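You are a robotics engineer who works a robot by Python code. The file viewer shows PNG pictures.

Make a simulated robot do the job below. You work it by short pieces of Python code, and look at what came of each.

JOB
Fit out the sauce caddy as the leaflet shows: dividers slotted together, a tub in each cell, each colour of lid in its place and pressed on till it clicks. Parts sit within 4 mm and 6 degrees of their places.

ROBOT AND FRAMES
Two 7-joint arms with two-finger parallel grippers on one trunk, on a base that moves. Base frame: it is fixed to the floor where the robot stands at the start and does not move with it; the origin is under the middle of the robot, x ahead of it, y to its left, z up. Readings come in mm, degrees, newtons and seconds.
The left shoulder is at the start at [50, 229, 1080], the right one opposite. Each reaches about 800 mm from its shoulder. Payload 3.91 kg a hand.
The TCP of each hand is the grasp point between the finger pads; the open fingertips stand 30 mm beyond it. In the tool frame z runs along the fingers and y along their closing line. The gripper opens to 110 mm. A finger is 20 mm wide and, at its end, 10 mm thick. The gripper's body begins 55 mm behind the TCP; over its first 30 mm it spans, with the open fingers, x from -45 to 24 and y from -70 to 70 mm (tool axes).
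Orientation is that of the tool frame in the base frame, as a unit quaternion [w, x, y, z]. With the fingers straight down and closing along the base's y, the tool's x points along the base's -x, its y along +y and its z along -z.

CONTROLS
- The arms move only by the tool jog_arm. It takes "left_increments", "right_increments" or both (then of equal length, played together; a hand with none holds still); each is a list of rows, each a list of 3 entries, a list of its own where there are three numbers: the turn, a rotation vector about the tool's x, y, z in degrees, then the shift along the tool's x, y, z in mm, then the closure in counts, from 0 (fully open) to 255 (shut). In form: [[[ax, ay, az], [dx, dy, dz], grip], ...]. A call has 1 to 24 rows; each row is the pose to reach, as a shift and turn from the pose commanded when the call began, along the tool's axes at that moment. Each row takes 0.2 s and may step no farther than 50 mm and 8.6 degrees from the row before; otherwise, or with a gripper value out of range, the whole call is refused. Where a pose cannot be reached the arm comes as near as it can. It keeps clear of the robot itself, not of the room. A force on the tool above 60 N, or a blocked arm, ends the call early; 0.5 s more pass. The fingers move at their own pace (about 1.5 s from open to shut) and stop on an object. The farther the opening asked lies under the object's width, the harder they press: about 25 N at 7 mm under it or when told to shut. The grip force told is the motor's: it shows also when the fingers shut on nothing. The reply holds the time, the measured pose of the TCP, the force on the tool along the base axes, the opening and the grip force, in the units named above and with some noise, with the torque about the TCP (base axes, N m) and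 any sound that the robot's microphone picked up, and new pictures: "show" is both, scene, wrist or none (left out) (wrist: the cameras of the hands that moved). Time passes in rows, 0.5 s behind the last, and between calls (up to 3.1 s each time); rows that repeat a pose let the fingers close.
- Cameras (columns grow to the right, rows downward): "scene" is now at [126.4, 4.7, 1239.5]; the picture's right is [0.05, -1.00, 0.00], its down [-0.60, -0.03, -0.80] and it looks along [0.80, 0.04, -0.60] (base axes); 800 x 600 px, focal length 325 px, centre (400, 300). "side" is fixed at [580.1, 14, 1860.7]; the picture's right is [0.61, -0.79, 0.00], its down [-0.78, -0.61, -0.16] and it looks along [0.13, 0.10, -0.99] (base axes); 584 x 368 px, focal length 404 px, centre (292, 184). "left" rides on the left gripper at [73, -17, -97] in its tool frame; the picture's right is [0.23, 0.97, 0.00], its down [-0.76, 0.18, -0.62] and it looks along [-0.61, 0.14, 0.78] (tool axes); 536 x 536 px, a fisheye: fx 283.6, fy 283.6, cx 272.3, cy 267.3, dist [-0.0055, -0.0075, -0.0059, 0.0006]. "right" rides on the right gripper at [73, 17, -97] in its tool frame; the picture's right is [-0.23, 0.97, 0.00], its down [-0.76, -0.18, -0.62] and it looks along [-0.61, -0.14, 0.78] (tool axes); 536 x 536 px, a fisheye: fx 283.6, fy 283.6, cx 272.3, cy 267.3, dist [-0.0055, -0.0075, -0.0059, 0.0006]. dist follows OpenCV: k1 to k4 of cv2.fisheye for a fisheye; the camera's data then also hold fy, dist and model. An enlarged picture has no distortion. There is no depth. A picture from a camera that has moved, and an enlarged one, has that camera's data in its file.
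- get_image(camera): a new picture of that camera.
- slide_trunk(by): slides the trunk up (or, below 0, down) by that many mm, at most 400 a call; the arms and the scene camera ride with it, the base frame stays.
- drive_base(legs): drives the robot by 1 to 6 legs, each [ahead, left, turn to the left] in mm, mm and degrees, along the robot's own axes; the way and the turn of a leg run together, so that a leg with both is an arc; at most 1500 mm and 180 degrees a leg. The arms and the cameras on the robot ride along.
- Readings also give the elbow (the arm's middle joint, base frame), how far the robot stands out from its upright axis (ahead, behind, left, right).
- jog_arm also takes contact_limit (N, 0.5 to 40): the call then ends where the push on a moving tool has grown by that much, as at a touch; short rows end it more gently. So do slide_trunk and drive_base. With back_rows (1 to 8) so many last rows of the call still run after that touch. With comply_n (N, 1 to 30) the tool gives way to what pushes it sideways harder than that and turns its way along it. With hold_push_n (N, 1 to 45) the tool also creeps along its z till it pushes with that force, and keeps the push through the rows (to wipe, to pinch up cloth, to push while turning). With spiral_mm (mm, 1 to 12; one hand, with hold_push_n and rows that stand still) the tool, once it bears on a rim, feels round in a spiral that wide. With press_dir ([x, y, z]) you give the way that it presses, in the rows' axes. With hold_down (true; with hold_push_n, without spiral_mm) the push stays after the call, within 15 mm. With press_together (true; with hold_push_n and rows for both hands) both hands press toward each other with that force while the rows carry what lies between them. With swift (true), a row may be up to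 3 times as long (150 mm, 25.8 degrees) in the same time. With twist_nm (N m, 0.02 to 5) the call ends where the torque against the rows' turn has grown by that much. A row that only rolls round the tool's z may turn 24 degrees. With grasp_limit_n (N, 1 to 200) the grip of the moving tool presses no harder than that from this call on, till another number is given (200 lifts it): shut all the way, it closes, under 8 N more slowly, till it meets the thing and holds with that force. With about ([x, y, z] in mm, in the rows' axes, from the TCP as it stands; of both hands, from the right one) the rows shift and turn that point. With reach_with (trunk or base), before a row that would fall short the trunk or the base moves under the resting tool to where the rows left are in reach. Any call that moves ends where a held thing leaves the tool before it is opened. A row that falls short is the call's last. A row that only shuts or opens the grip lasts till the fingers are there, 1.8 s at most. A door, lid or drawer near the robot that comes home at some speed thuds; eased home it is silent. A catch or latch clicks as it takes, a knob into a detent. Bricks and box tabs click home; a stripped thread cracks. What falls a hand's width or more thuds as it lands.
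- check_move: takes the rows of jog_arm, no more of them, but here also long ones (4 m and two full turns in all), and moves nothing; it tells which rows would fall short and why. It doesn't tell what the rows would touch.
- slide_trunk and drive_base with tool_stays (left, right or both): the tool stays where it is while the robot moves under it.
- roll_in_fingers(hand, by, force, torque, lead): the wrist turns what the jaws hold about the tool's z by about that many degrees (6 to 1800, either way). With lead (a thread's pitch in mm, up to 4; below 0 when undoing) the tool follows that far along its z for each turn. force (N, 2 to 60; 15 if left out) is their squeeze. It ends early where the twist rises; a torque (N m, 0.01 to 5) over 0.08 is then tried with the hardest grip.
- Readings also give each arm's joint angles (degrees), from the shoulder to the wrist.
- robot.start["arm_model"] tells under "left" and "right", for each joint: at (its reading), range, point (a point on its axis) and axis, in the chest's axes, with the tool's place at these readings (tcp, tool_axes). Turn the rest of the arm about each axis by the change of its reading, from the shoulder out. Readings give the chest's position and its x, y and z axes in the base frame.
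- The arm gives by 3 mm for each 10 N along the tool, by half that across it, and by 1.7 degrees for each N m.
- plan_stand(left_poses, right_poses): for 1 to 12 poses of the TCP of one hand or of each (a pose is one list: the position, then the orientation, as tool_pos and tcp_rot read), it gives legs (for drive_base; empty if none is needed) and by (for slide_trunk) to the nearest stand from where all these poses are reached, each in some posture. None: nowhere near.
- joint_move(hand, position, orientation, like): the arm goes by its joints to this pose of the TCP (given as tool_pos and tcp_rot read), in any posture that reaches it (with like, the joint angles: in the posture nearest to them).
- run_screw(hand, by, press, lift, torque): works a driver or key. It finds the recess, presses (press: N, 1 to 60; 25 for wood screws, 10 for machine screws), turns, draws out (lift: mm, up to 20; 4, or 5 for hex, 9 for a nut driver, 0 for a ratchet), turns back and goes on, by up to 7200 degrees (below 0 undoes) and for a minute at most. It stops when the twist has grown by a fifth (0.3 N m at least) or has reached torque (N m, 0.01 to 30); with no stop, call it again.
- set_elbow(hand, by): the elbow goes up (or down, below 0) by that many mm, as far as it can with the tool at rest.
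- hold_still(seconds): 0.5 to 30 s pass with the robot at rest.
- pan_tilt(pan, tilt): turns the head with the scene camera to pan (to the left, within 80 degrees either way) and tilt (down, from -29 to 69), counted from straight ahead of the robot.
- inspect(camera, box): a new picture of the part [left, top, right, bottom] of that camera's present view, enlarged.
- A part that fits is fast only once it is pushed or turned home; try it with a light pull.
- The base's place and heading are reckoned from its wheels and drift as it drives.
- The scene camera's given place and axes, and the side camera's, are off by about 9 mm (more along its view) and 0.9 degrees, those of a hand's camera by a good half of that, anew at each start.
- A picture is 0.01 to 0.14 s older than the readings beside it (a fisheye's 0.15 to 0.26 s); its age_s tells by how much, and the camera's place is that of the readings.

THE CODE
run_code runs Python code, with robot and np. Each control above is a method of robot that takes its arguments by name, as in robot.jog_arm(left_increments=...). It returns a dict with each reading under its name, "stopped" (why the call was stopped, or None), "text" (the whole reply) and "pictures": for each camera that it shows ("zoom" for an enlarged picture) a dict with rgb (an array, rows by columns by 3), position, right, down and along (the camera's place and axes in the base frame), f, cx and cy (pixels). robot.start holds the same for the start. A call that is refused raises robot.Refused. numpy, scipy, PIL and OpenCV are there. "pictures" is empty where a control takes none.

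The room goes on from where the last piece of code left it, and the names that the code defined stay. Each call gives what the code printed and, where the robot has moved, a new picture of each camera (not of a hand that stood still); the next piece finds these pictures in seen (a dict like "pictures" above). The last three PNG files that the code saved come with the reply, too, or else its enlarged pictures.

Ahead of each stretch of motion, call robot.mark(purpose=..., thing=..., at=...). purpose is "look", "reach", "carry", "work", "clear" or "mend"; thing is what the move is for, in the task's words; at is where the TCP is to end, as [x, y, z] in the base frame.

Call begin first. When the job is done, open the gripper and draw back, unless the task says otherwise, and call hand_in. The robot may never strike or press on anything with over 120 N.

Request:
begin()

```text
The code runs in /workdir/runs/start0.
t: 0.0
left_tool_pos: [522.5, 282.1, 1036.0]
left_tcp_rot: [0.0, -0.001, 1.0, 0.001]
left_wrist_force: [0.7, -0.5, 0.1]
left_wrist_torque: [-0.01, 0.01, -0.01]
left_finger_gap: 110.0
left_finger_force: 0.0
left_joint angles: [92.8, 42.4, -66.6, 78.4, 86.8, -115.2, 35.6]
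left_elbow: [291.5, 423.1, 1098.5]
right_tool_pos: [330.6, -120.2, 1055.5]
right_tcp_rot: [0.0, 0.001, 1.0, 0.0]
right_wrist_force: [-0.4, -0.1, -0.1]
right_wrist_torque: [-0.01, -0.02, -0.04]
right_finger_gap: 110.2
right_finger_force: 0.1
right_joint angles: [94.8, 34.5, -60.9, 119.1, -69.5, 115.2, -89.6]
right_elbow: [312.1, -387.3, 1113.3]
trunk travel left (down, up): [-300.0, 203.0]
robot x, y, heading: [2.1, 1.6, -0.2]
stands out: [571.0, 295.0, 495.0, 459.0]
chest position: [-0.2, -0.5, 1079.9]
chest axes: [[1.0, 0.0, 0.0], [0.0, 1.0, 0.0], [0.0, 0.0, 1.0]]
head pan, tilt: [2.8, 37.0]
at 0 s; pictures: scene, right, left, side
```

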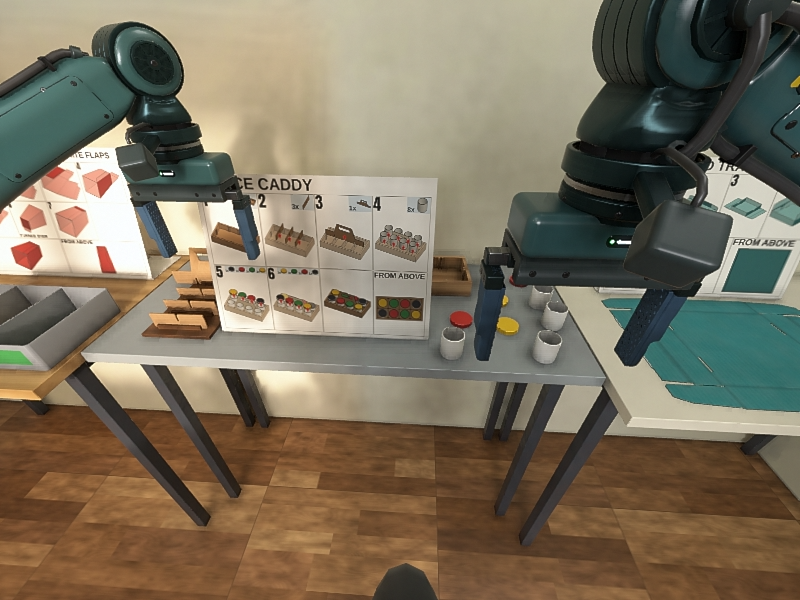

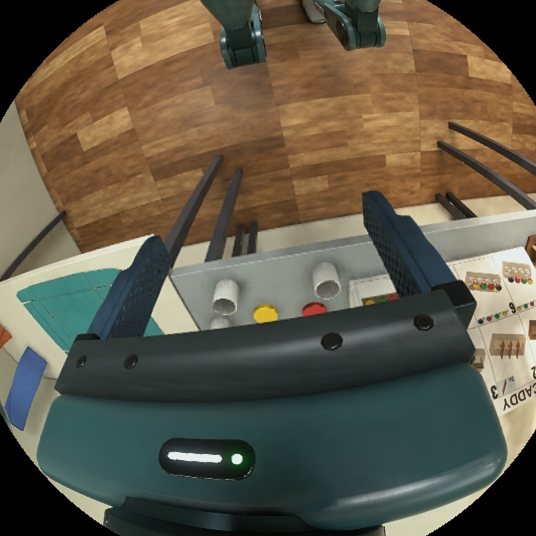

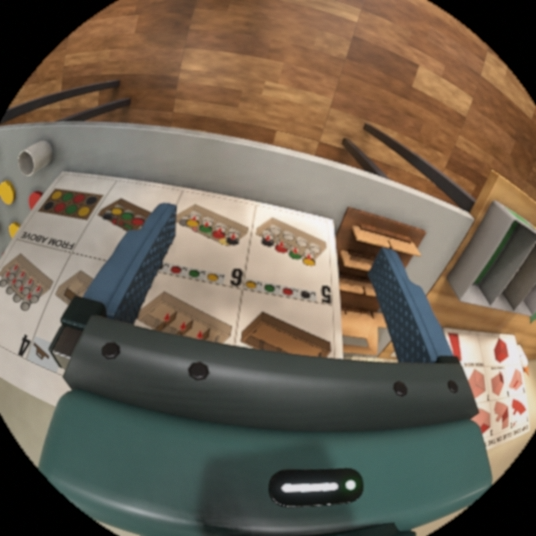

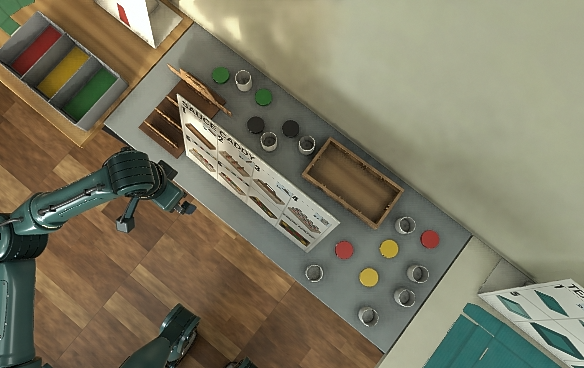

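```python
from PIL import Image
import cv2, json
def save(p,name): Image.fromarray(p['rgb']).save(name)
print(robot.start.keys())
print(robot.start['pictures'].keys())
for k,p in robot.start['pictures'].items():
    print(k,{a:b for a,b in p.items() if a!='rgb'})
print(robot.start['arm_model'])
r=robot.inspect(camera='scene',box=[195,165,445,345]); save(r['pictures']['zoom'],'a.png'); print({a:b for a,b in r['pictures']['zoom'].items() if a!='rgb'}, r['pictures']['zoom']['rgb'].shape)
r=robot.inspect(camera='scene',box=[315,262,435,342]); save(r['pictures']['zoom'],'b.png')
r=robot.inspect(camera='scene',box=[205,255,325,342]); save(r['pictures']['zoom'],'c.png')
```

```text
dict_keys(['stopped', 'text', 't', 'left_tool_pos', 'left_tcp_rot', 'left_wrist_force', 'left_wrist_torque', 'left_finger_gap', 'left_finger_force', 'left_joint angles', 'left_elbow', 'right_tool_pos', 'right_tcp_rot', 'right_wrist_force', 'right_wrist_torque', 'right_finger_gap', 'right_finger_force', 'right_joint angles', 'right_elbow', 'trunk travel left (down, up)', 'robot x, y, heading', 'stands out', 'chest position', 'chest axes', 'head pan, tilt', 'pictures', 'arm_model'])
dict_keys(['scene', 'right', 'left', 'side'])
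scene {'position': array([ 126.4,    4.7, 1239.5]), 'right': array([ 0.0482, -0.9988,  0.    ]), 'down': array([-0.6005, -0.029 , -0.7991]), 'along': array([ 0.7982,  0.0385, -0.6011]), 'f': 324.6, 'cx': 400.0, 'cy': 300.0, 'age_s': 0.038}
right {'position': array([ 259.3, -105.2, 1153.3]), 'right': array([2.294e-01, 9.733e-01, 6.000e-04]), 'down': array([ 0.7615, -0.1798,  0.6226]), 'along': array([ 0.6062, -0.1423, -0.7825]), 'f': 283.6, 'cx': 272.3, 'cy': 267.3, 'fy': 283.6, 'dist': array([-0.0055, -0.0075, -0.0059,  0.0006]), 'model': 'fisheye', 'age_s': 0.172}
left {'position': array([ 448.3,  264.7, 1135.4]), 'right': array([-2.276e-01,  9.737e-01,  6.000e-04]), 'down': array([0.7615, 0.1776, 0.6234]), 'along': array([ 0.6069,  0.1424, -0.7819]), 'f': 283.6, 'cx': 272.3, 'cy': 267.3, 'fy': 283.6, 'dist': array([-0.0055, -0.0075, -0.0059,  0.0006]), 'model': 'fisheye', 'age_s': 0.197}
side {'position': array([ 580.1,   14. , 1860.7]), 'right': array([ 0.614 , -0.7893,  0.    ]), 'down': array([-0.779 , -0.6059, -0.1614]), 'along': array([ 0.1274,  0.0991, -0.9869]), 'f': 404.1, 'cx': 292.0, 'cy': 184.0, 'age_s': 0.042}
{'left': {'at': [92.83, 42.44, -66.63, 78.36, 86.82, -115.17, 35.65], 'range': [[-66.0, 170.0], [-23.0, 147.0], [-147.0, 147.0], [2.0, 144.0], [-164.0, 164.0], [-115.0, 115.0], [-172.0, 172.0]], 'point': [[50.0, 164.6, 0.0], [50.0, 229.0, 0.0], [118.5, 291.8, 3.4], [290.5, 424.7, 19.8], [373.1, 390.0, 59.6], [523.2, 282.4, 146.4], [523.2, 282.4, 91.4]], 'axis': [[0.0, -1.0, 0.0], [-0.0493, 0.0, 0.9988], [-0.737, -0.6749, -0.0364], [0.3126, -0.2927, -0.9037], [-0.7356, 0.5273, -0.4252], [-0.5827, -0.8127, 0.0003], [0.0002, 0.0002, 1.0]], 'slides': [False, False, False, False, False, False, False], 'tcp': [523.1, 282.4, -43.6], 'tool_axes': [[-1.0, -0.0001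, 0.0002], [-0.0001, 1.0, -0.0002], [-0.0002, -0.0002, -1.0]]}, 'right': {'at': [94.82, 34.46, -60.94, 119.15, -69.51, 115.16, -89.63], 'range': [[-66.0, 170.0], [-23.0, 147.0], [-147.0, 147.0], [2.0, 144.0], [-164.0, 164.0], [-115.0, 115.0], [-172.0, 172.0]], 'point': [[50.0, -164.6, 0.0], [50.0, -229.0, 0.0], [126.4, -281.6, 6.4], [313.7, -390.0, 32.0], [332.0, -306.0, 79.1], [330.9, -121.4, 165.9], [330.9, -121.3, 110.9]], 'axis': [[0.0, -1.0, 0.0], [0.084, 0.0, -0.9965], [0.8216, -0.5659, 0.0693], [-0.3473, -0.4005, 0.8479], [-0.0053, 0.9051, 0.4253], [-1.0, -0.006, 0.0003], [-0.0003, 0.0001, -1.0]], 'slides': [False, False, False, False, False, False, False], 'tcp': [330.8, -121.3, -24.1], 'tool_axes': [[-1.0, 0.0005, 0.0003], [0.0005, 1.0, 0.0001], [-0.0003, 0.0001, -1.0]]}}
{'position': array([ 126.4,    4.7, 1239.5]), 'right': array([ 0.0482, -0.9988,  0.    ]), 'down': array([-0.6005, -0.029 , -0.7991]), 'along': array([ 0.7982,  0.0385, -0.6011]), 'f': 1038.6, 'cx': 656.0, 'cy': 444.0, 'age_s': 0.038} (600, 800, 3)
at 0 s; pictures: a.png, b.png, c.png
```

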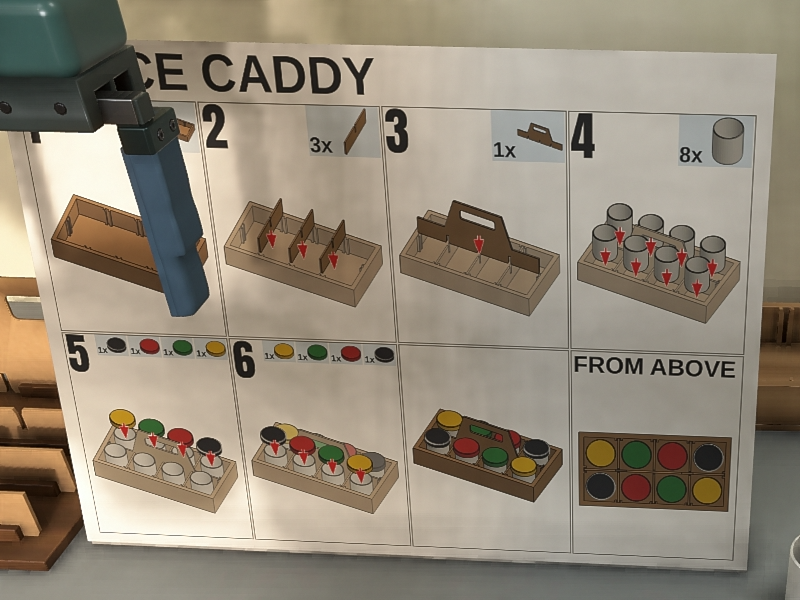

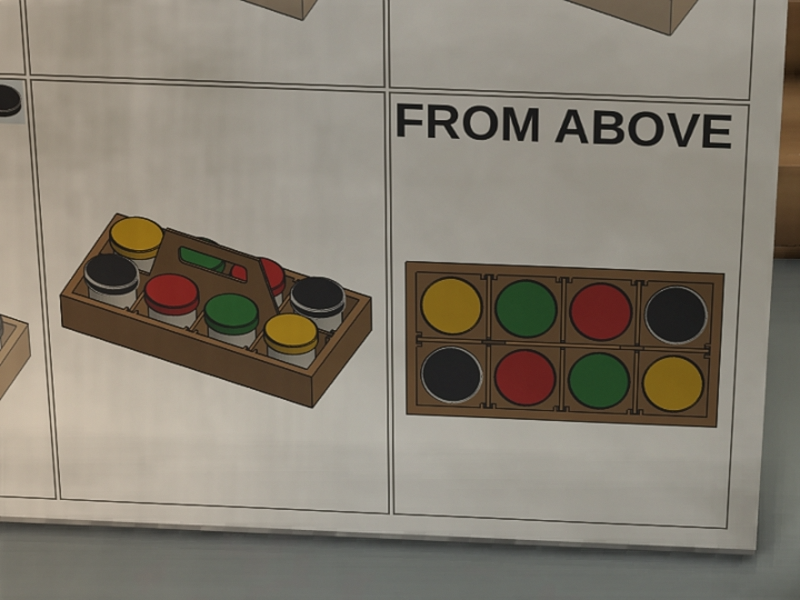

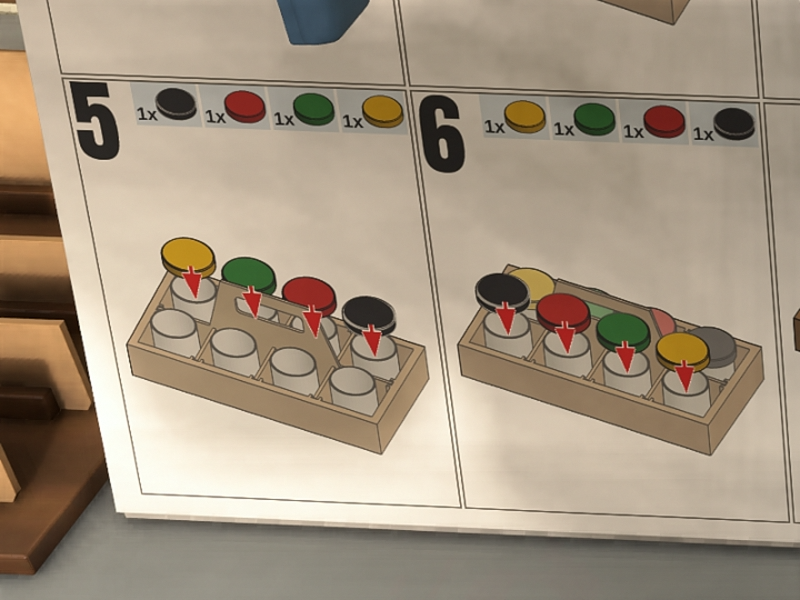

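```python
def zoom(cam,box,name):
    r=robot.inspect(camera=cam,box=box); p=r['pictures']['zoom']; save(p,name); return p
z1=zoom('scene',[255,190,375,275],'a.png')
z2=zoom('side',[290,125,420,235],'b.png')
z3=zoom('side',[130,50,260,170],'c.png')
for z in (z1,z2,z3): print({a:b for a,b in z.items() if a!='rgb'}, z['rgb'].shape)
```

```text
{'position': array([ 126.4,    4.7, 1239.5]), 'right': array([ 0.0482, -0.9988,  0.    ]), 'down': array([-0.6005, -0.029 , -0.7991]), 'along': array([ 0.7982,  0.0385, -0.6011]), 'f': 2163.7, 'cx': 966.7, 'cy': 750.0, 'age_s': 0.038} (600, 800, 3)
{'position': array([ 580.1,   14. , 1860.7]), 'right': array([ 0.614 , -0.7893,  0.    ]), 'down': array([-0.779 , -0.6059, -0.1614]), 'along': array([ 0.1274,  0.0991, -0.9869]), 'f': 1351.8, 'cx': 81.2, 'cy': 197.4, 'age_s': 0.042} (368, 584, 3)
{'position': array([ 580.1,   14. , 1860.7]), 'right': array([ 0.614 , -0.7893,  0.    ]), 'down': array([-0.779 , -0.6059, -0.1614]), 'along': array([ 0.1274,  0.0991, -0.9869]), 'f': 1239.1, 'cx': 589.5, 'cy': 410.9, 'age_s': 0.042} (368, 584, 3)
at 0 s; pictures: a.png, b.png, c.png
```

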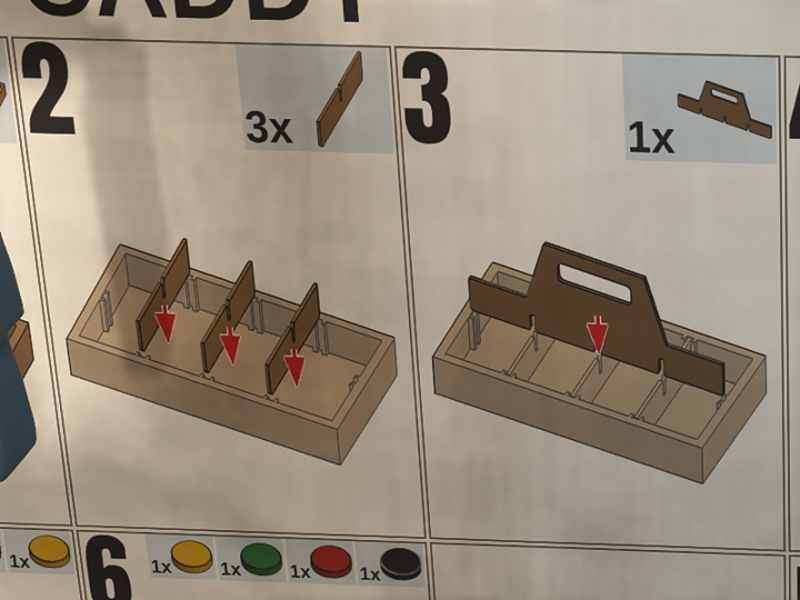

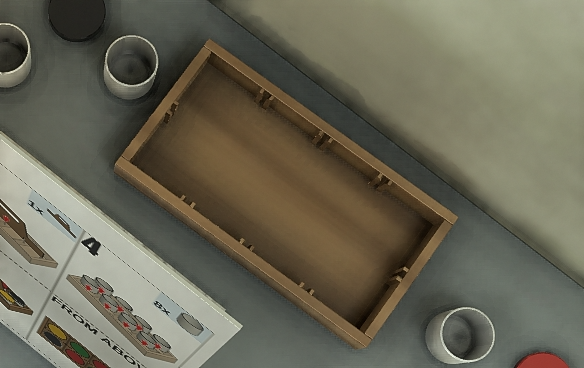

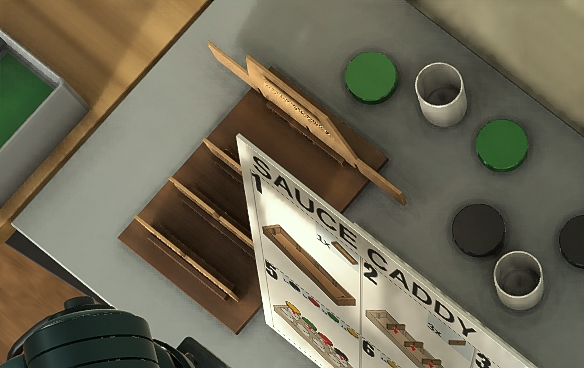

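```python
z4=zoom('scene',[125,240,255,345],'a.png')
z5=zoom('side',[290,200,460,340],'b.png')
z6=zoom('scene',[420,245,590,375],'c.png')
for z in (z4,z5,z6): print({a:b for a,b in z.items() if a!='rgb'}, z['rgb'].shape)
```

```text
{'position': array([ 126.4,    4.7, 1239.5]), 'right': array([ 0.0482, -0.9988,  0.    ]), 'down': array([-0.6005, -0.029 , -0.7991]), 'along': array([ 0.7982,  0.0385, -0.6011]), 'f': 1854.6, 'cx': 1600.0, 'cy': 342.9, 'age_s': 0.038} (600, 800, 3)
{'position': array([ 580.1,   14. , 1860.7]), 'right': array([ 0.614 , -0.7893,  0.    ]), 'down': array([-0.779 , -0.6059, -0.1614]), 'along': array([ 0.1274,  0.0991, -0.9869]), 'f': 1062.1, 'cx': 73.8, 'cy': -42.1, 'age_s': 0.042} (368, 584, 3)
{'position': array([ 126.4,    4.7, 1239.5]), 'right': array([ 0.0482, -0.9988,  0.    ]), 'down': array([-0.6005, -0.029 , -0.7991]), 'along': array([ 0.7982,  0.0385, -0.6011]), 'f': 1497.9, 'cx': -84.6, 'cy': 253.8, 'age_s': 0.038} (600, 800, 3)
at 0 s; pictures: a.png, b.png, c.png
```

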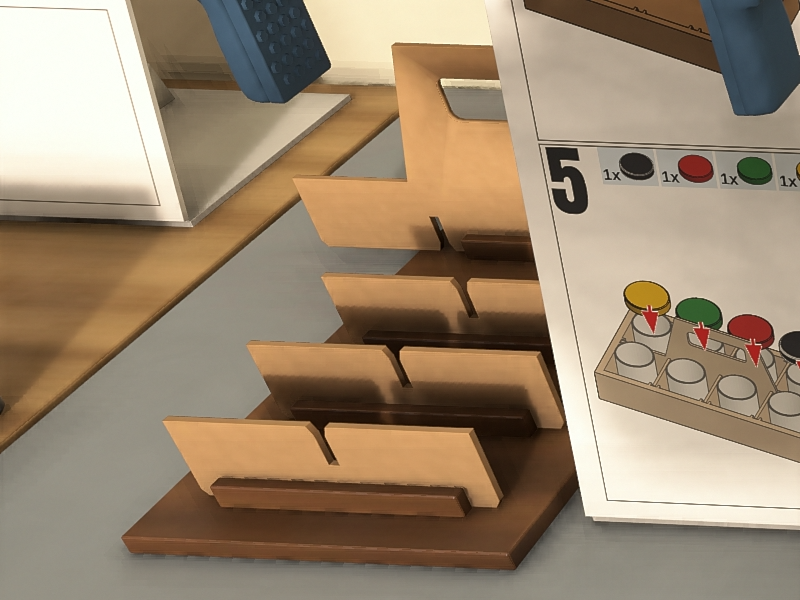

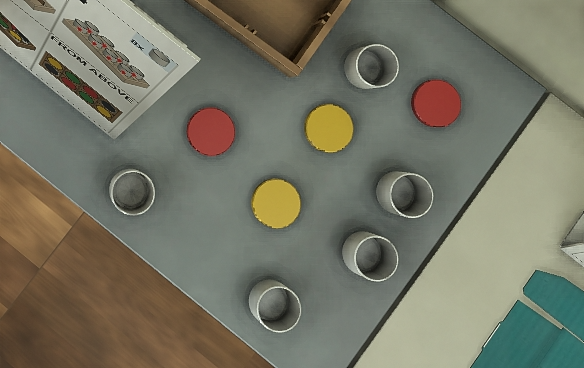

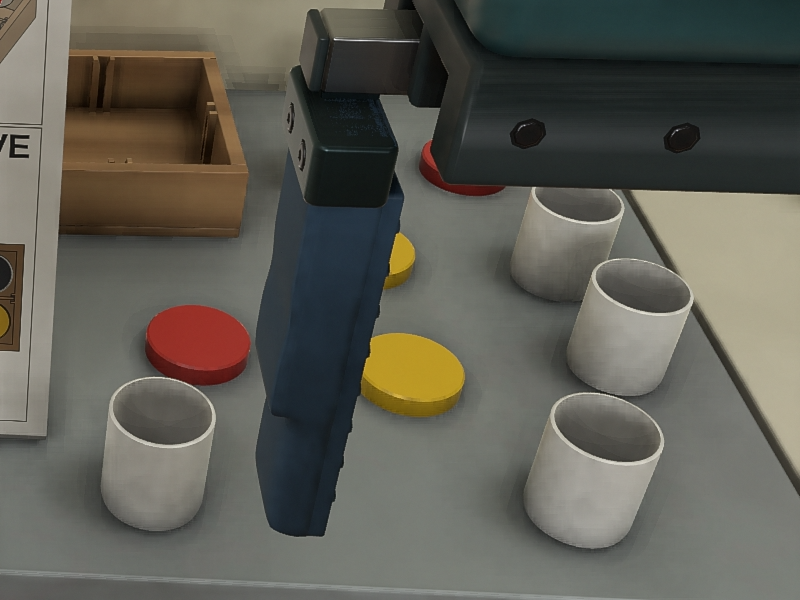

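```python
def ray(p,u,v):
    x=(u-p['cx'])/p['f']; y=(v-p['cy'])/p.get('fy',p['f'])
    if p.get('model')=='fisheye':
        rd=np.hypot(x,y); th=rd; k=p['dist']
        for _ in range(20):
            f=th*(1+k[0]*th**2+k[1]*th**4+k[2]*th**6+k[3]*th**8)-rd
            df=1+3*k[0]*th**2+5*k[1]*th**4+7*k[2]*th**6+9*k[3]*th**8
            th-=f/df
        d=np.array([x/max(rd,1e-9)*np.sin(th),y/max(rd,1e-9)*np.sin(th),np.cos(th)])
    else: d=np.array([x,y,1.])
    w=d[0]*np.array(p['right'])+d[1]*np.array(p['down'])+d[2]*np.array(p['along'])
    return np.array(p['position'],float), w/np.linalg.norm(w)
def proj(p,X):
    X=np.atleast_2d(np.array(X,float))-p['position']
    a=X@p['right'];b=X@p['down'];c=X@p['along']
    if p.get('model')=='fisheye':
        r=np.hypot(a,b); th=np.arctan2(r,c);k=p['dist']
        rd=th*(1+k[0]*th**2+k[1]*th**4+k[2]*th**6+k[3]*th**8)
        return np.stack([p['cx']+p['f']*rd*a/np.maximum(r,1e-9),p['cy']+p['fy']*rd*b/np.maximum(r,1e-9)],1)
    return np.stack([p['cx']+p['f']*a/c,p['cy']+p['f']*b/c],1)
def onz(p,u,v,z):
    o,d=ray(p,u,v); return o+d*(z-o[2])/d[2]
def tri(*obs):
    A=np.zeros((3,3));b=np.zeros(3);R=[]
    for p,u,v in obs:
        o,d=ray(p,u,v);M=np.eye(3)-np.outer(d,d);A+=M;b+=M@o;R.append((o,M))
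    X=np.linalg.solve(A,b)
    return X.round(1),[round(float(np.linalg.norm(M@(X-o))),1) for o,M in R]
np.set_printoptions(suppress=True,precision=1,linewidth=160)
S0=robot.start['pictures']['scene'];D0=robot.start['pictures']['side']
print('tub A rim',tri((z6,162,411),(z5,131,192)))
print('tub B rim',tri((z6,607,428),(z5,278,309)))
print('tub C rim',tri((z6,642,286),(z5,375,258)))
print('red lid',tri((z6,198,335),(z5,211,131)))
print('yel lid',tri((z6,413,368),(z5,276,204)))
print('caddy front right top',tri((z6,247,166),(z2,372,339)))
print('caddy back right top',tri((z6,214,52),(z2,458,218)))
print('rack front-left top',tri((z4,124,536),(z3,118,238)))
print('rack front-right top',tri((z4,513,555),(z3,238,333)))
print('div1 left top',tri((z4,164,418),(z3,135,217)))
print('div1 right top',tri((z4,473,429),(z3,234,296)))
print('div2 left top',tri((z4,248,342),(z3,170,178)))
print('div3 left top',tri((z4,322,274),(z3,204,140)))
print('long left top',tri((z4,294,177),(z3,208,42)))
print('handle left top',tri((z4,392,44),(z3,247,55)))
print('leaflet top right',tri((S0,437,177),(z5,199,59)))
print('leaflet bot right',tri((S0,429,338),(z5,112,138)))
print('leaflet top left',tri((S0,195,174),(z3,238,135)))
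print('table front left',tri((S0,81,351),(D0,104,127)))
```

```text
tub A rim (array([568.4, -67.7, 832.2]), [4.3, 4.3])
tub B rim (array([ 566.8, -240.3,  832.6]), [4.5, 4.5])
tub C rim (array([ 659.9, -285.2,  831.6]), [4.3, 4.3])
red lid (array([663.8, -96.7, 792.6]), [3.6, 3.6])
yel lid (array([ 645.7, -190.3,  792.3]), [4.5, 4.5])
caddy front right top (array([ 764. , -128.4,  820.8]), [3.5, 3.5])
caddy back right top (array([ 881.3, -125.6,  820.3]), [2.8, 2.8])
rack front-left top (array([583.3, 550. , 791. ]), [0.9, 0.9])
rack front-right top (array([582.9, 409.6, 788.7]), [0.8, 0.8])
div1 left top (array([606.2, 533.3, 826.8]), [0.4, 0.4])
div1 right top (array([604.9, 420.2, 827.4]), [0.4, 0.4])
div2 left top (array([651.7, 532.9, 826.1]), [0.5, 0.5])
div3 left top (array([696.4, 532.3, 825.8]), [0.6, 0.6])
long left top (array([768.6, 590.2, 823.8]), [0.9, 0.9])
handle left top (array([767.9, 521. , 888.7]), [0.8, 0.8])
leaflet top right (array([ 677.9,  -28. , 1079.9]), [1.8, 1.8])
leaflet bot right (array([598.2, -25. , 792. ]), [5.2, 5.2])
leaflet top left (array([ 685.6,  388.3, 1077.5]), [2.9, 2.9])
table front left (array([526.5, 623.2, 796.7]), [0.3, 0.3])
at 0 s; pictures: none, as the robot has not moved
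```

```python
zr=zoom('right',[170,0,430,130],'a.png')
zs=zoom('side',[0,130,300,368],'b.png')
zt=zoom('scene',[0,300,800,600],'c.png')
R0=robot.start['pictures']['right'];L0=robot.start['pictures']['left']
for u,v in [(245,68),(365,47),(315,22)]:
    print([onz(R0,u,v,z) for z in (0,200,400,600)])
print([onz(S0,405,563,z) for z in (0,200,400,600,900,1000)])
for u,v in [(205,525),(236,497),(528,545),(500,516),(262,427),(247,425),(490,438),(504,440)]:
    print('leg',onz(S0,u,v,0))
for u,v in [(81,361),(600,386)]: print(onz(S0,u,v,755))
for u,v in [(193,22),(472,237),(385,352),(104,127)]: print('table corner',onz(D0,u,v,780))
```

```text
[array([ 194.9, -195. ,    0. ]), array([ 206.1, -179.4,  200. ]), array([ 217.3, -163.8,  400. ]), array([ 228.4, -148.3,  600. ])]
[array([184.4, 278.1,   0. ]), array([197.4, 211.6, 200. ]), array([210.4, 145.2, 400. ]), array([223.4,  78.7, 600. ])]
[array([ 57.9, 105.7,   0. ]), array([ 92.8,  69.1, 200. ]), array([127.7,  32.5, 400. ]), array([162.7,  -4. , 600. ])]
[array([436.5,   4.3,   0. ]), array([386.5,   4.4, 200. ]), array([336.5,   4.4, 400. ]), array([286.4,   4.5, 600. ]), array([211.3,   4.6, 900. ]), array([ 186.3,    4.6, 1000. ])]
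leg [505.2 668.4   0. ]
leg [593.6 604.5   0. ]
leg [ 501.  -383.6    0. ]
leg [ 578.8 -311.     0. ]
leg [862.7 617.5   0. ]
leg [868.7 684.1   0. ]
leg [ 859.3 -325.7    0. ]
leg [ 853.3 -380.6    0. ]
[537.8 659.  755. ]
[ 525.1 -343.8  755. ]
table corner [919.1 641.4 780. ]
table corner [ 900.3 -341.9  780. ]
table corner [ 523.5 -328.9  780. ]
table corner [525.9 632.5 780. ]
at 0 s; pictures: a.png, b.png, c.png
```

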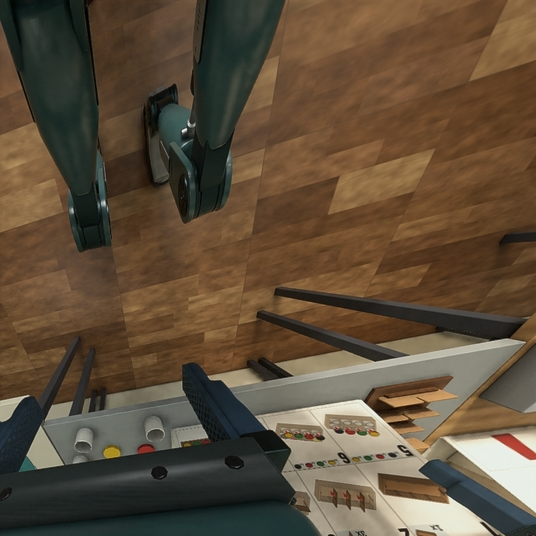

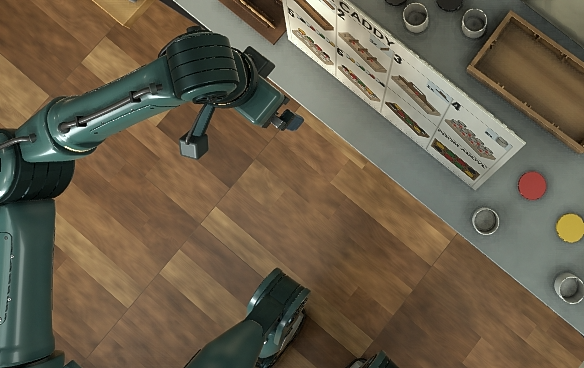

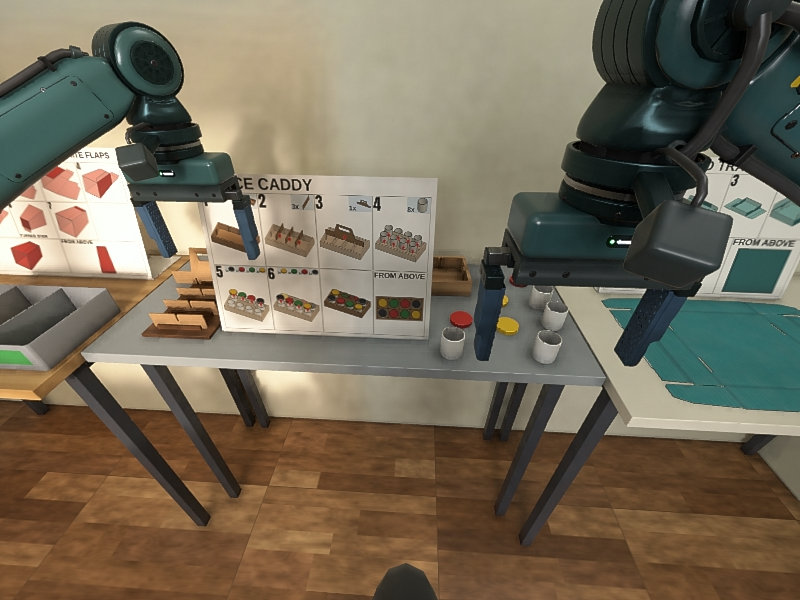

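```python
c1=zoom('side',[295,130,392,191],'a.png')
c2=zoom('side',[320,172,417,233],'b.png')
c3=zoom('scene',[420,245,500,305],'c.png')
for z in (c1,c2,c3): print({a:b for a,b in z.items() if a!='rgb'}, z['rgb'].shape)
def up(p,name,box=None,s=2):
    a=p['rgb'] if isinstance(p,dict) else p
    if box: a=a[box[1]:box[3],box[0]:box[2]]
    Image.fromarray(cv2.resize(a,None,fx=s,fy=s,interpolation=cv2.INTER_CUBIC)).save(name)
up(c1,'a.png');up(c2,'b.png')
r=robot.check_move(left_increments=[[[0,0,0],[-50,0,0],0]])
print(r)
```

```text
{'position': array([ 580.1,   14. , 1860.7]), 'right': array([ 0.6, -0.8,  0. ]), 'down': array([-0.8, -0.6, -0.2]), 'along': array([ 0.1,  0.1, -1. ]), 'f': 2432.7, 'cx': -18.1, 'cy': 325.5, 'age_s': 0.042} (368, 584, 3)
{'position': array([ 580.1,   14. , 1860.7]), 'right': array([ 0.6, -0.8,  0. ]), 'down': array([-0.8, -0.6, -0.2]), 'along': array([ 0.1,  0.1, -1. ]), 'f': 2432.7, 'cx': -168.6, 'cy': 72.6, 'age_s': 0.042} (368, 584, 3)
{'position': array([ 126.4,    4.7, 1239.5]), 'right': array([ 0., -1.,  0.]), 'down': array([-0.6, -0. , -0.8]), 'along': array([ 0.8,  0. , -0.6]), 'f': 3245.5, 'cx': -200.0, 'cy': 550.0, 'age_s': 0.038} (600, 800, 3)
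{'stopped': None, 'text': 'every row is in reach', 'every row is in reach': '', 'pictures': {}}
at 0 s; pictures: scene, side, c.png, a.png, b.png
```

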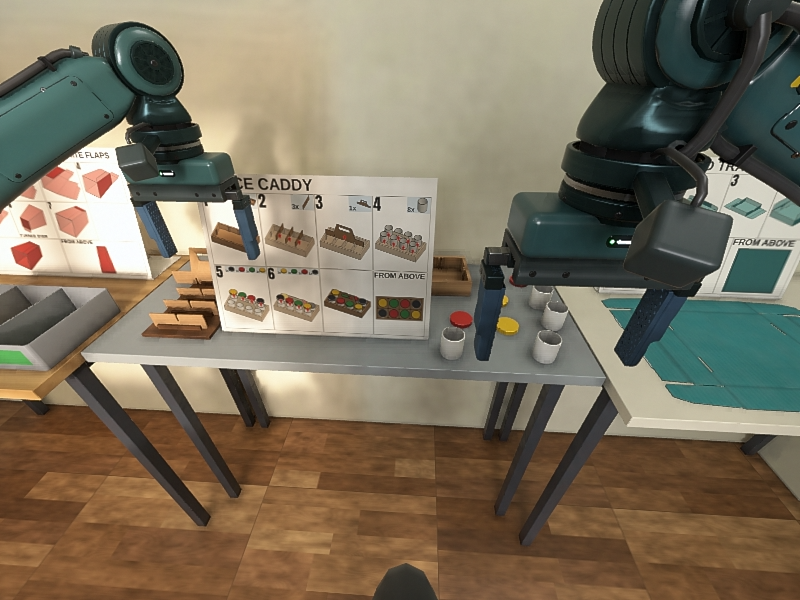

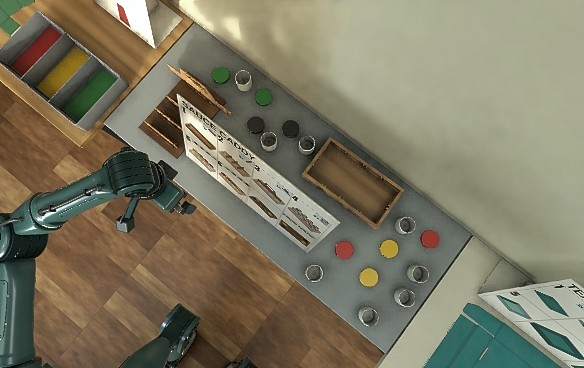

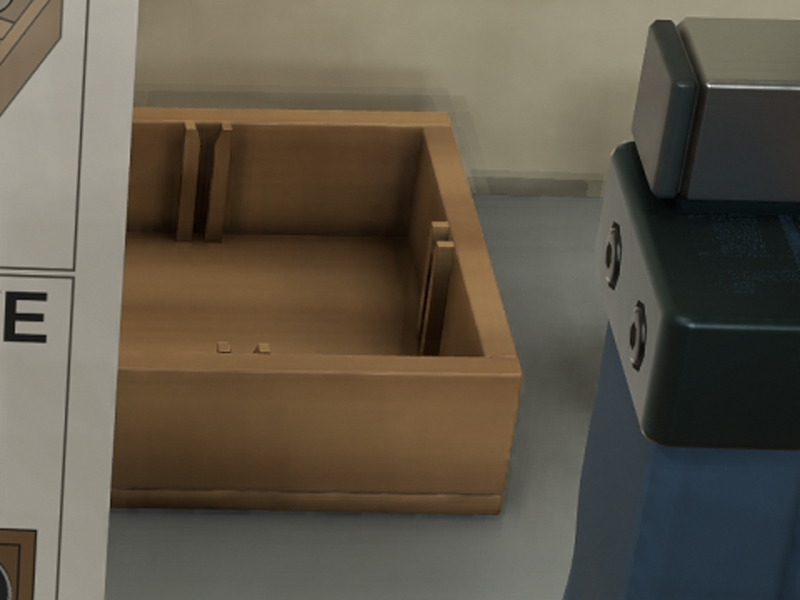

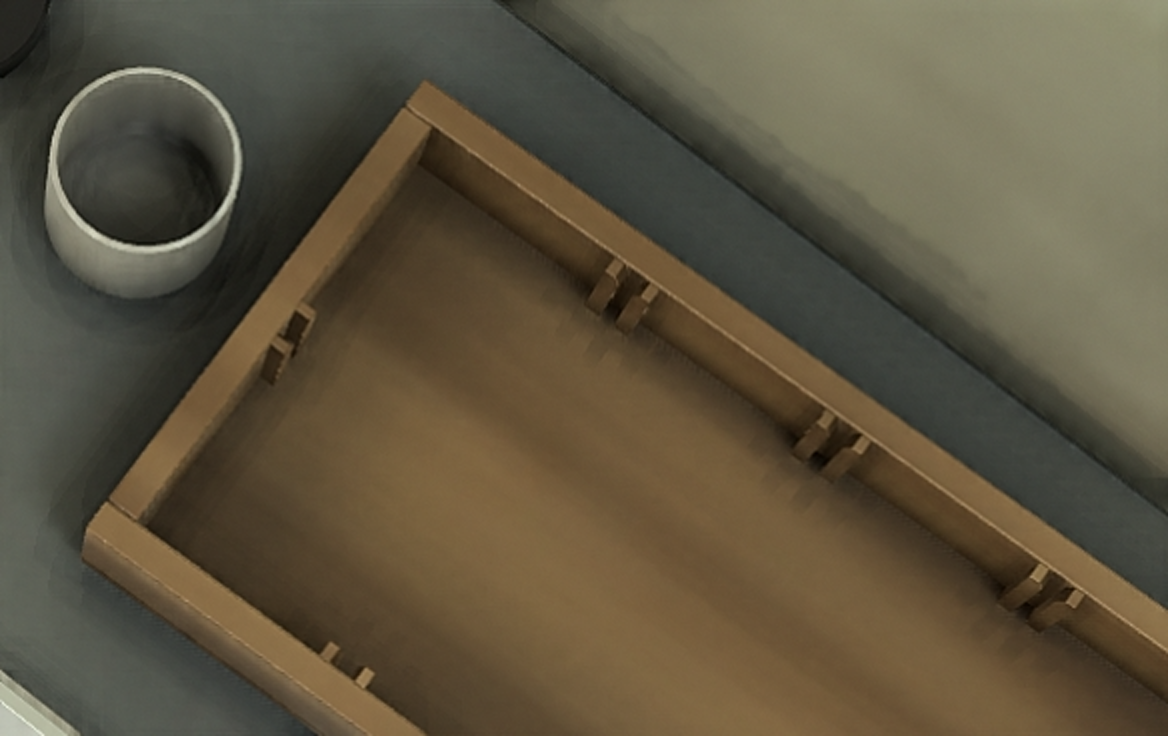

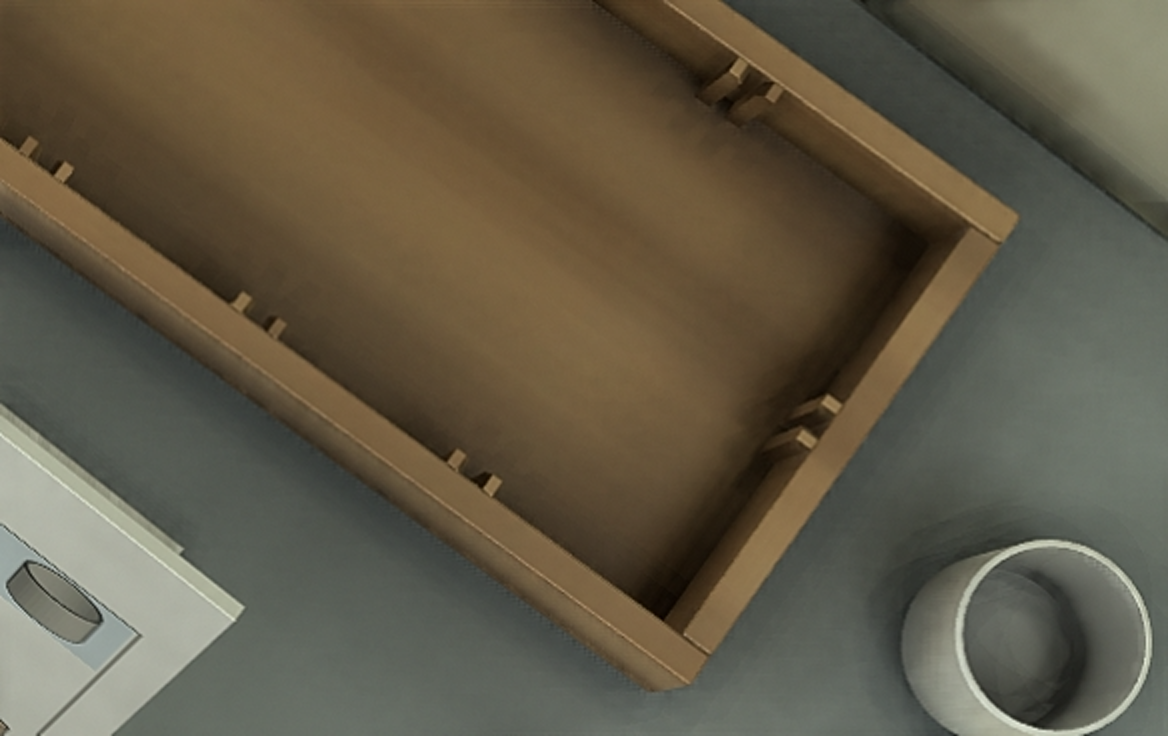

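```python
def ortho(ps,z,x0,x1,y0,y1,s=4,name=None,grid=10,marks=()):
    # picture: up = +x, left = +y
    if isinstance(ps,dict): ps=[ps]
    W=int((y1-y0)*s);H=int((x1-x0)*s)
    yy=y1-(np.arange(W)+.5)/s; xx=x1-(np.arange(H)+.5)/s
    Y,X=np.meshgrid(yy,xx); P=np.stack([X.ravel(),Y.ravel(),np.full(X.size,z)],1)
    out=np.zeros((H,W,3),np.uint8)
    for p in ps:
        uv=proj(p,P).astype(np.float32).reshape(H,W,2)-0.5
        im=cv2.remap(p['rgb'],uv[...,0],uv[...,1],cv2.INTER_CUBIC)
        h,w=p['rgb'].shape[:2]
        m=(uv[...,0]>1)&(uv[...,0]<w-2)&(uv[...,1]>1)&(uv[...,1]<h-2)
        out[m]=im[m]
    raw=out.copy()
    if grid:
        for x in np.arange(np.ceil(x0/grid)*grid,x1,grid):
            v=int((x1-x)*s); cv2.line(out,(0,v),(8,v),(255,255,0),1); 
            if x%(2*grid)==0: cv2.putText(out,str(int(x)),(10,v+4),0,0.4,(255,255,0),1)
        for y in np.arange(np.ceil(y0/grid)*grid,y1,grid):
            u=int((y1-y)*s); cv2.line(out,(u,0),(u,8),(255,255,0),1)
            if y%(2*grid)==0: cv2.putText(out,str(int(y)),(u-12,20),0,0.4,(255,255,0),1)
    for m in marks:
        u=int((y1-m[1])*s);v=int((x1-m[0])*s); cv2.drawMarker(out,(u,v),(255,0,255),cv2.MARKER_CROSS,10,1)
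    if name: Image.fromarray(out).save(name)
    return raw
ortho([z2,c1,c2],820.5,740,900,-145,125,4,'a.png');
pts={'BL':(c1,426/2,80/2),'FL':(c1,87/2,528/2),'BR':(c2,1020/2,217/2),'FR':(c2,692/2,682/2),'inBL':(c1,432/2,127/2),'inFL':(c1,140/2,521/2),'inBR':(c2,971/2,226/2),'inFR':(c2,681/2,634/2)}
for k,(p,u,v) in pts.items(): print(k,onz(p,u,v,820.5))
ortho([D0,z2,z3,z5],790,500,940,-360,660,1.2,'b.png',grid=50);
```

```text
BL [877.9 116.3 820.5]
FL [752.2 113.9 820.5]
BR [ 882.1 -122.7  820.5]
FR [ 757.5 -125.5  820.5]
inBL [870.2 108.8 820.5]
inFL [760.5 105.8 820.5]
inBR [ 874.  -115.5  820.5]
inFR [ 764.3 -117.6  820.5]
at 0 s; pictures: a.png, b.png
```

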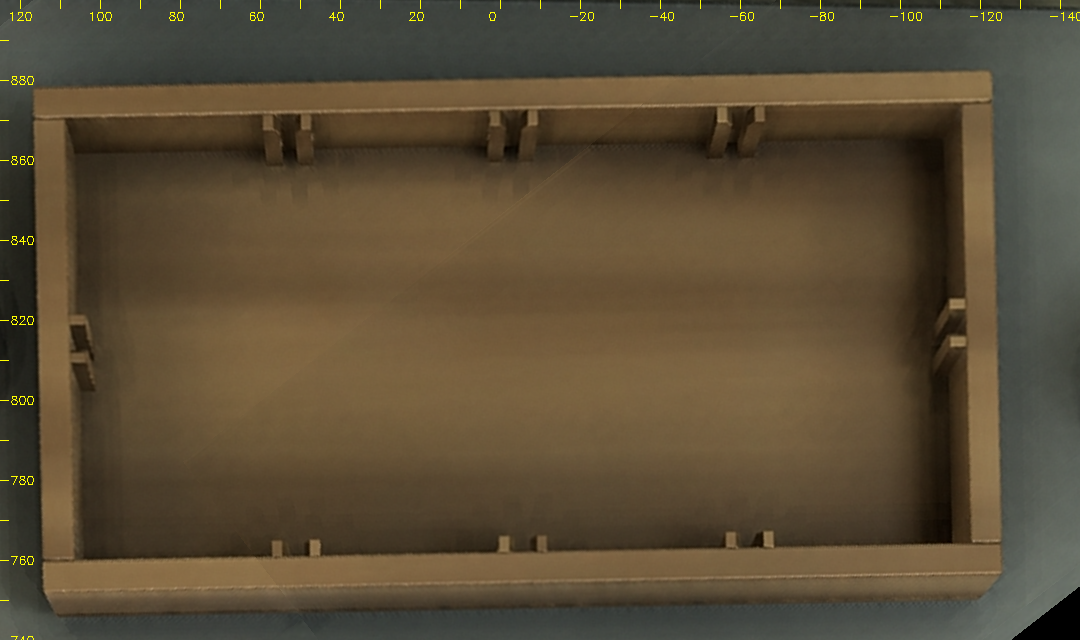

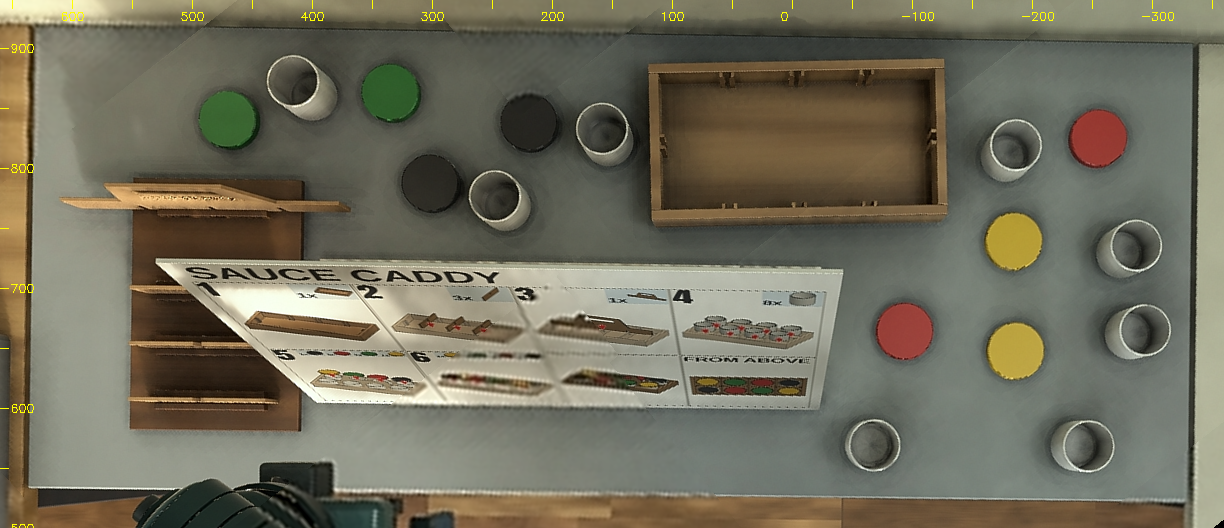

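```python
from scipy.spatial.transform import Rotation as Rot
from scipy.optimize import least_squares
AM=robot.start['arm_model']
def fk(h,q):
    m=AM[h];R=np.eye(3);t=np.zeros(3);pts=[];ax=[]
    for i in range(7):
        p=np.array(m['point'][i]);a=np.array(m['axis'][i]);a=a/np.linalg.norm(a)
        pts.append(R@p+t);ax.append(R@a)
        th=np.radians(q[i]-m['at'][i]);K=np.array([[0,-a[2],a[1]],[a[2],0,-a[0]],[-a[1],a[0],0]])
        Ri=np.eye(3)+np.sin(th)*K+(1-np.cos(th))*K@K
        t=R@(p-Ri@p)+t;R=R@Ri
    return R@np.array(m['tcp'])+t, R@np.array(m['tool_axes']).T, np.array(pts),np.array(ax)
for h in ('left','right'):
    print(h); o=fk(h,np.zeros(7)); print(o[0]);print(o[1]);print(o[2]);print(o[3])
ch=np.array(robot.start['chest position'])
for nm,p in (('a.png',zs),('b.png',zoom('scene',[0,0,320,270],'b.png'))):
    im=p['rgb'].copy()
    tcp,R,pts,ax=fk('left',robot.start['left_joint angles'])
    P=np.vstack([pts,tcp])+ch
    uv=proj(p,P)
    for i in range(len(P)):
        d=(P[i]-p['position'])@p['along']
        if d>20:
            cv2.circle(im,tuple(int(x) for x in uv[i]),int(45*p['f']/d),(255,0,255),1);cv2.circle(im,tuple(int(x) for x in uv[i]),2,(255,255,0),-1)
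    up(im,nm,s=1.5)
f1=zoom('scene',[440,230,560,370],'c.png')
```

```text
left
[  50.   229.1 -800.1]
[[-1.  0.  0.]
 [ 0.  1.  0.]
 [-0.  0. -1.]]
[[  50.   164.6    0. ]
 [  50.   229.     0. ]
 [  50.   229.1  -93. ]
 [  70.   229.  -310.1]
 [  50.1  229.  -406. ]
 [  50.1  229.  -610.1]
 [  50.1  229.1 -665.1]]
[[ 0. -1.  0.]
 [ 1.  0. -0.]
 [ 0. -0.  1.]
 [-0. -1. -0.]
 [ 0. -0.  1.]
 [-0. -1. -0.]
 [-0. -0.  1.]]
right
[  49.7 -229.  -799.9]
[[-1. -0. -0.]
 [-0.  1.  0.]
 [ 0.  0. -1.]]
[[  50.  -164.6    0. ]
 [  50.  -229.     0. ]
 [  50.  -229.   -93. ]
 [  70.  -229.1 -310. ]
 [  49.9 -229.  -405.9]
 [  49.9 -229.  -609.9]
 [  49.8 -229.  -664.9]]
[[ 0. -1.  0.]
 [-1.  0.  0.]
 [ 0. -0. -1.]
 [-0. -1. -0.]
 [-0.  0. -1.]
 [ 0. -1. -0.]
 [-0.  0. -1.]]
at 0 s; pictures: a.png, b.png, c.png
```

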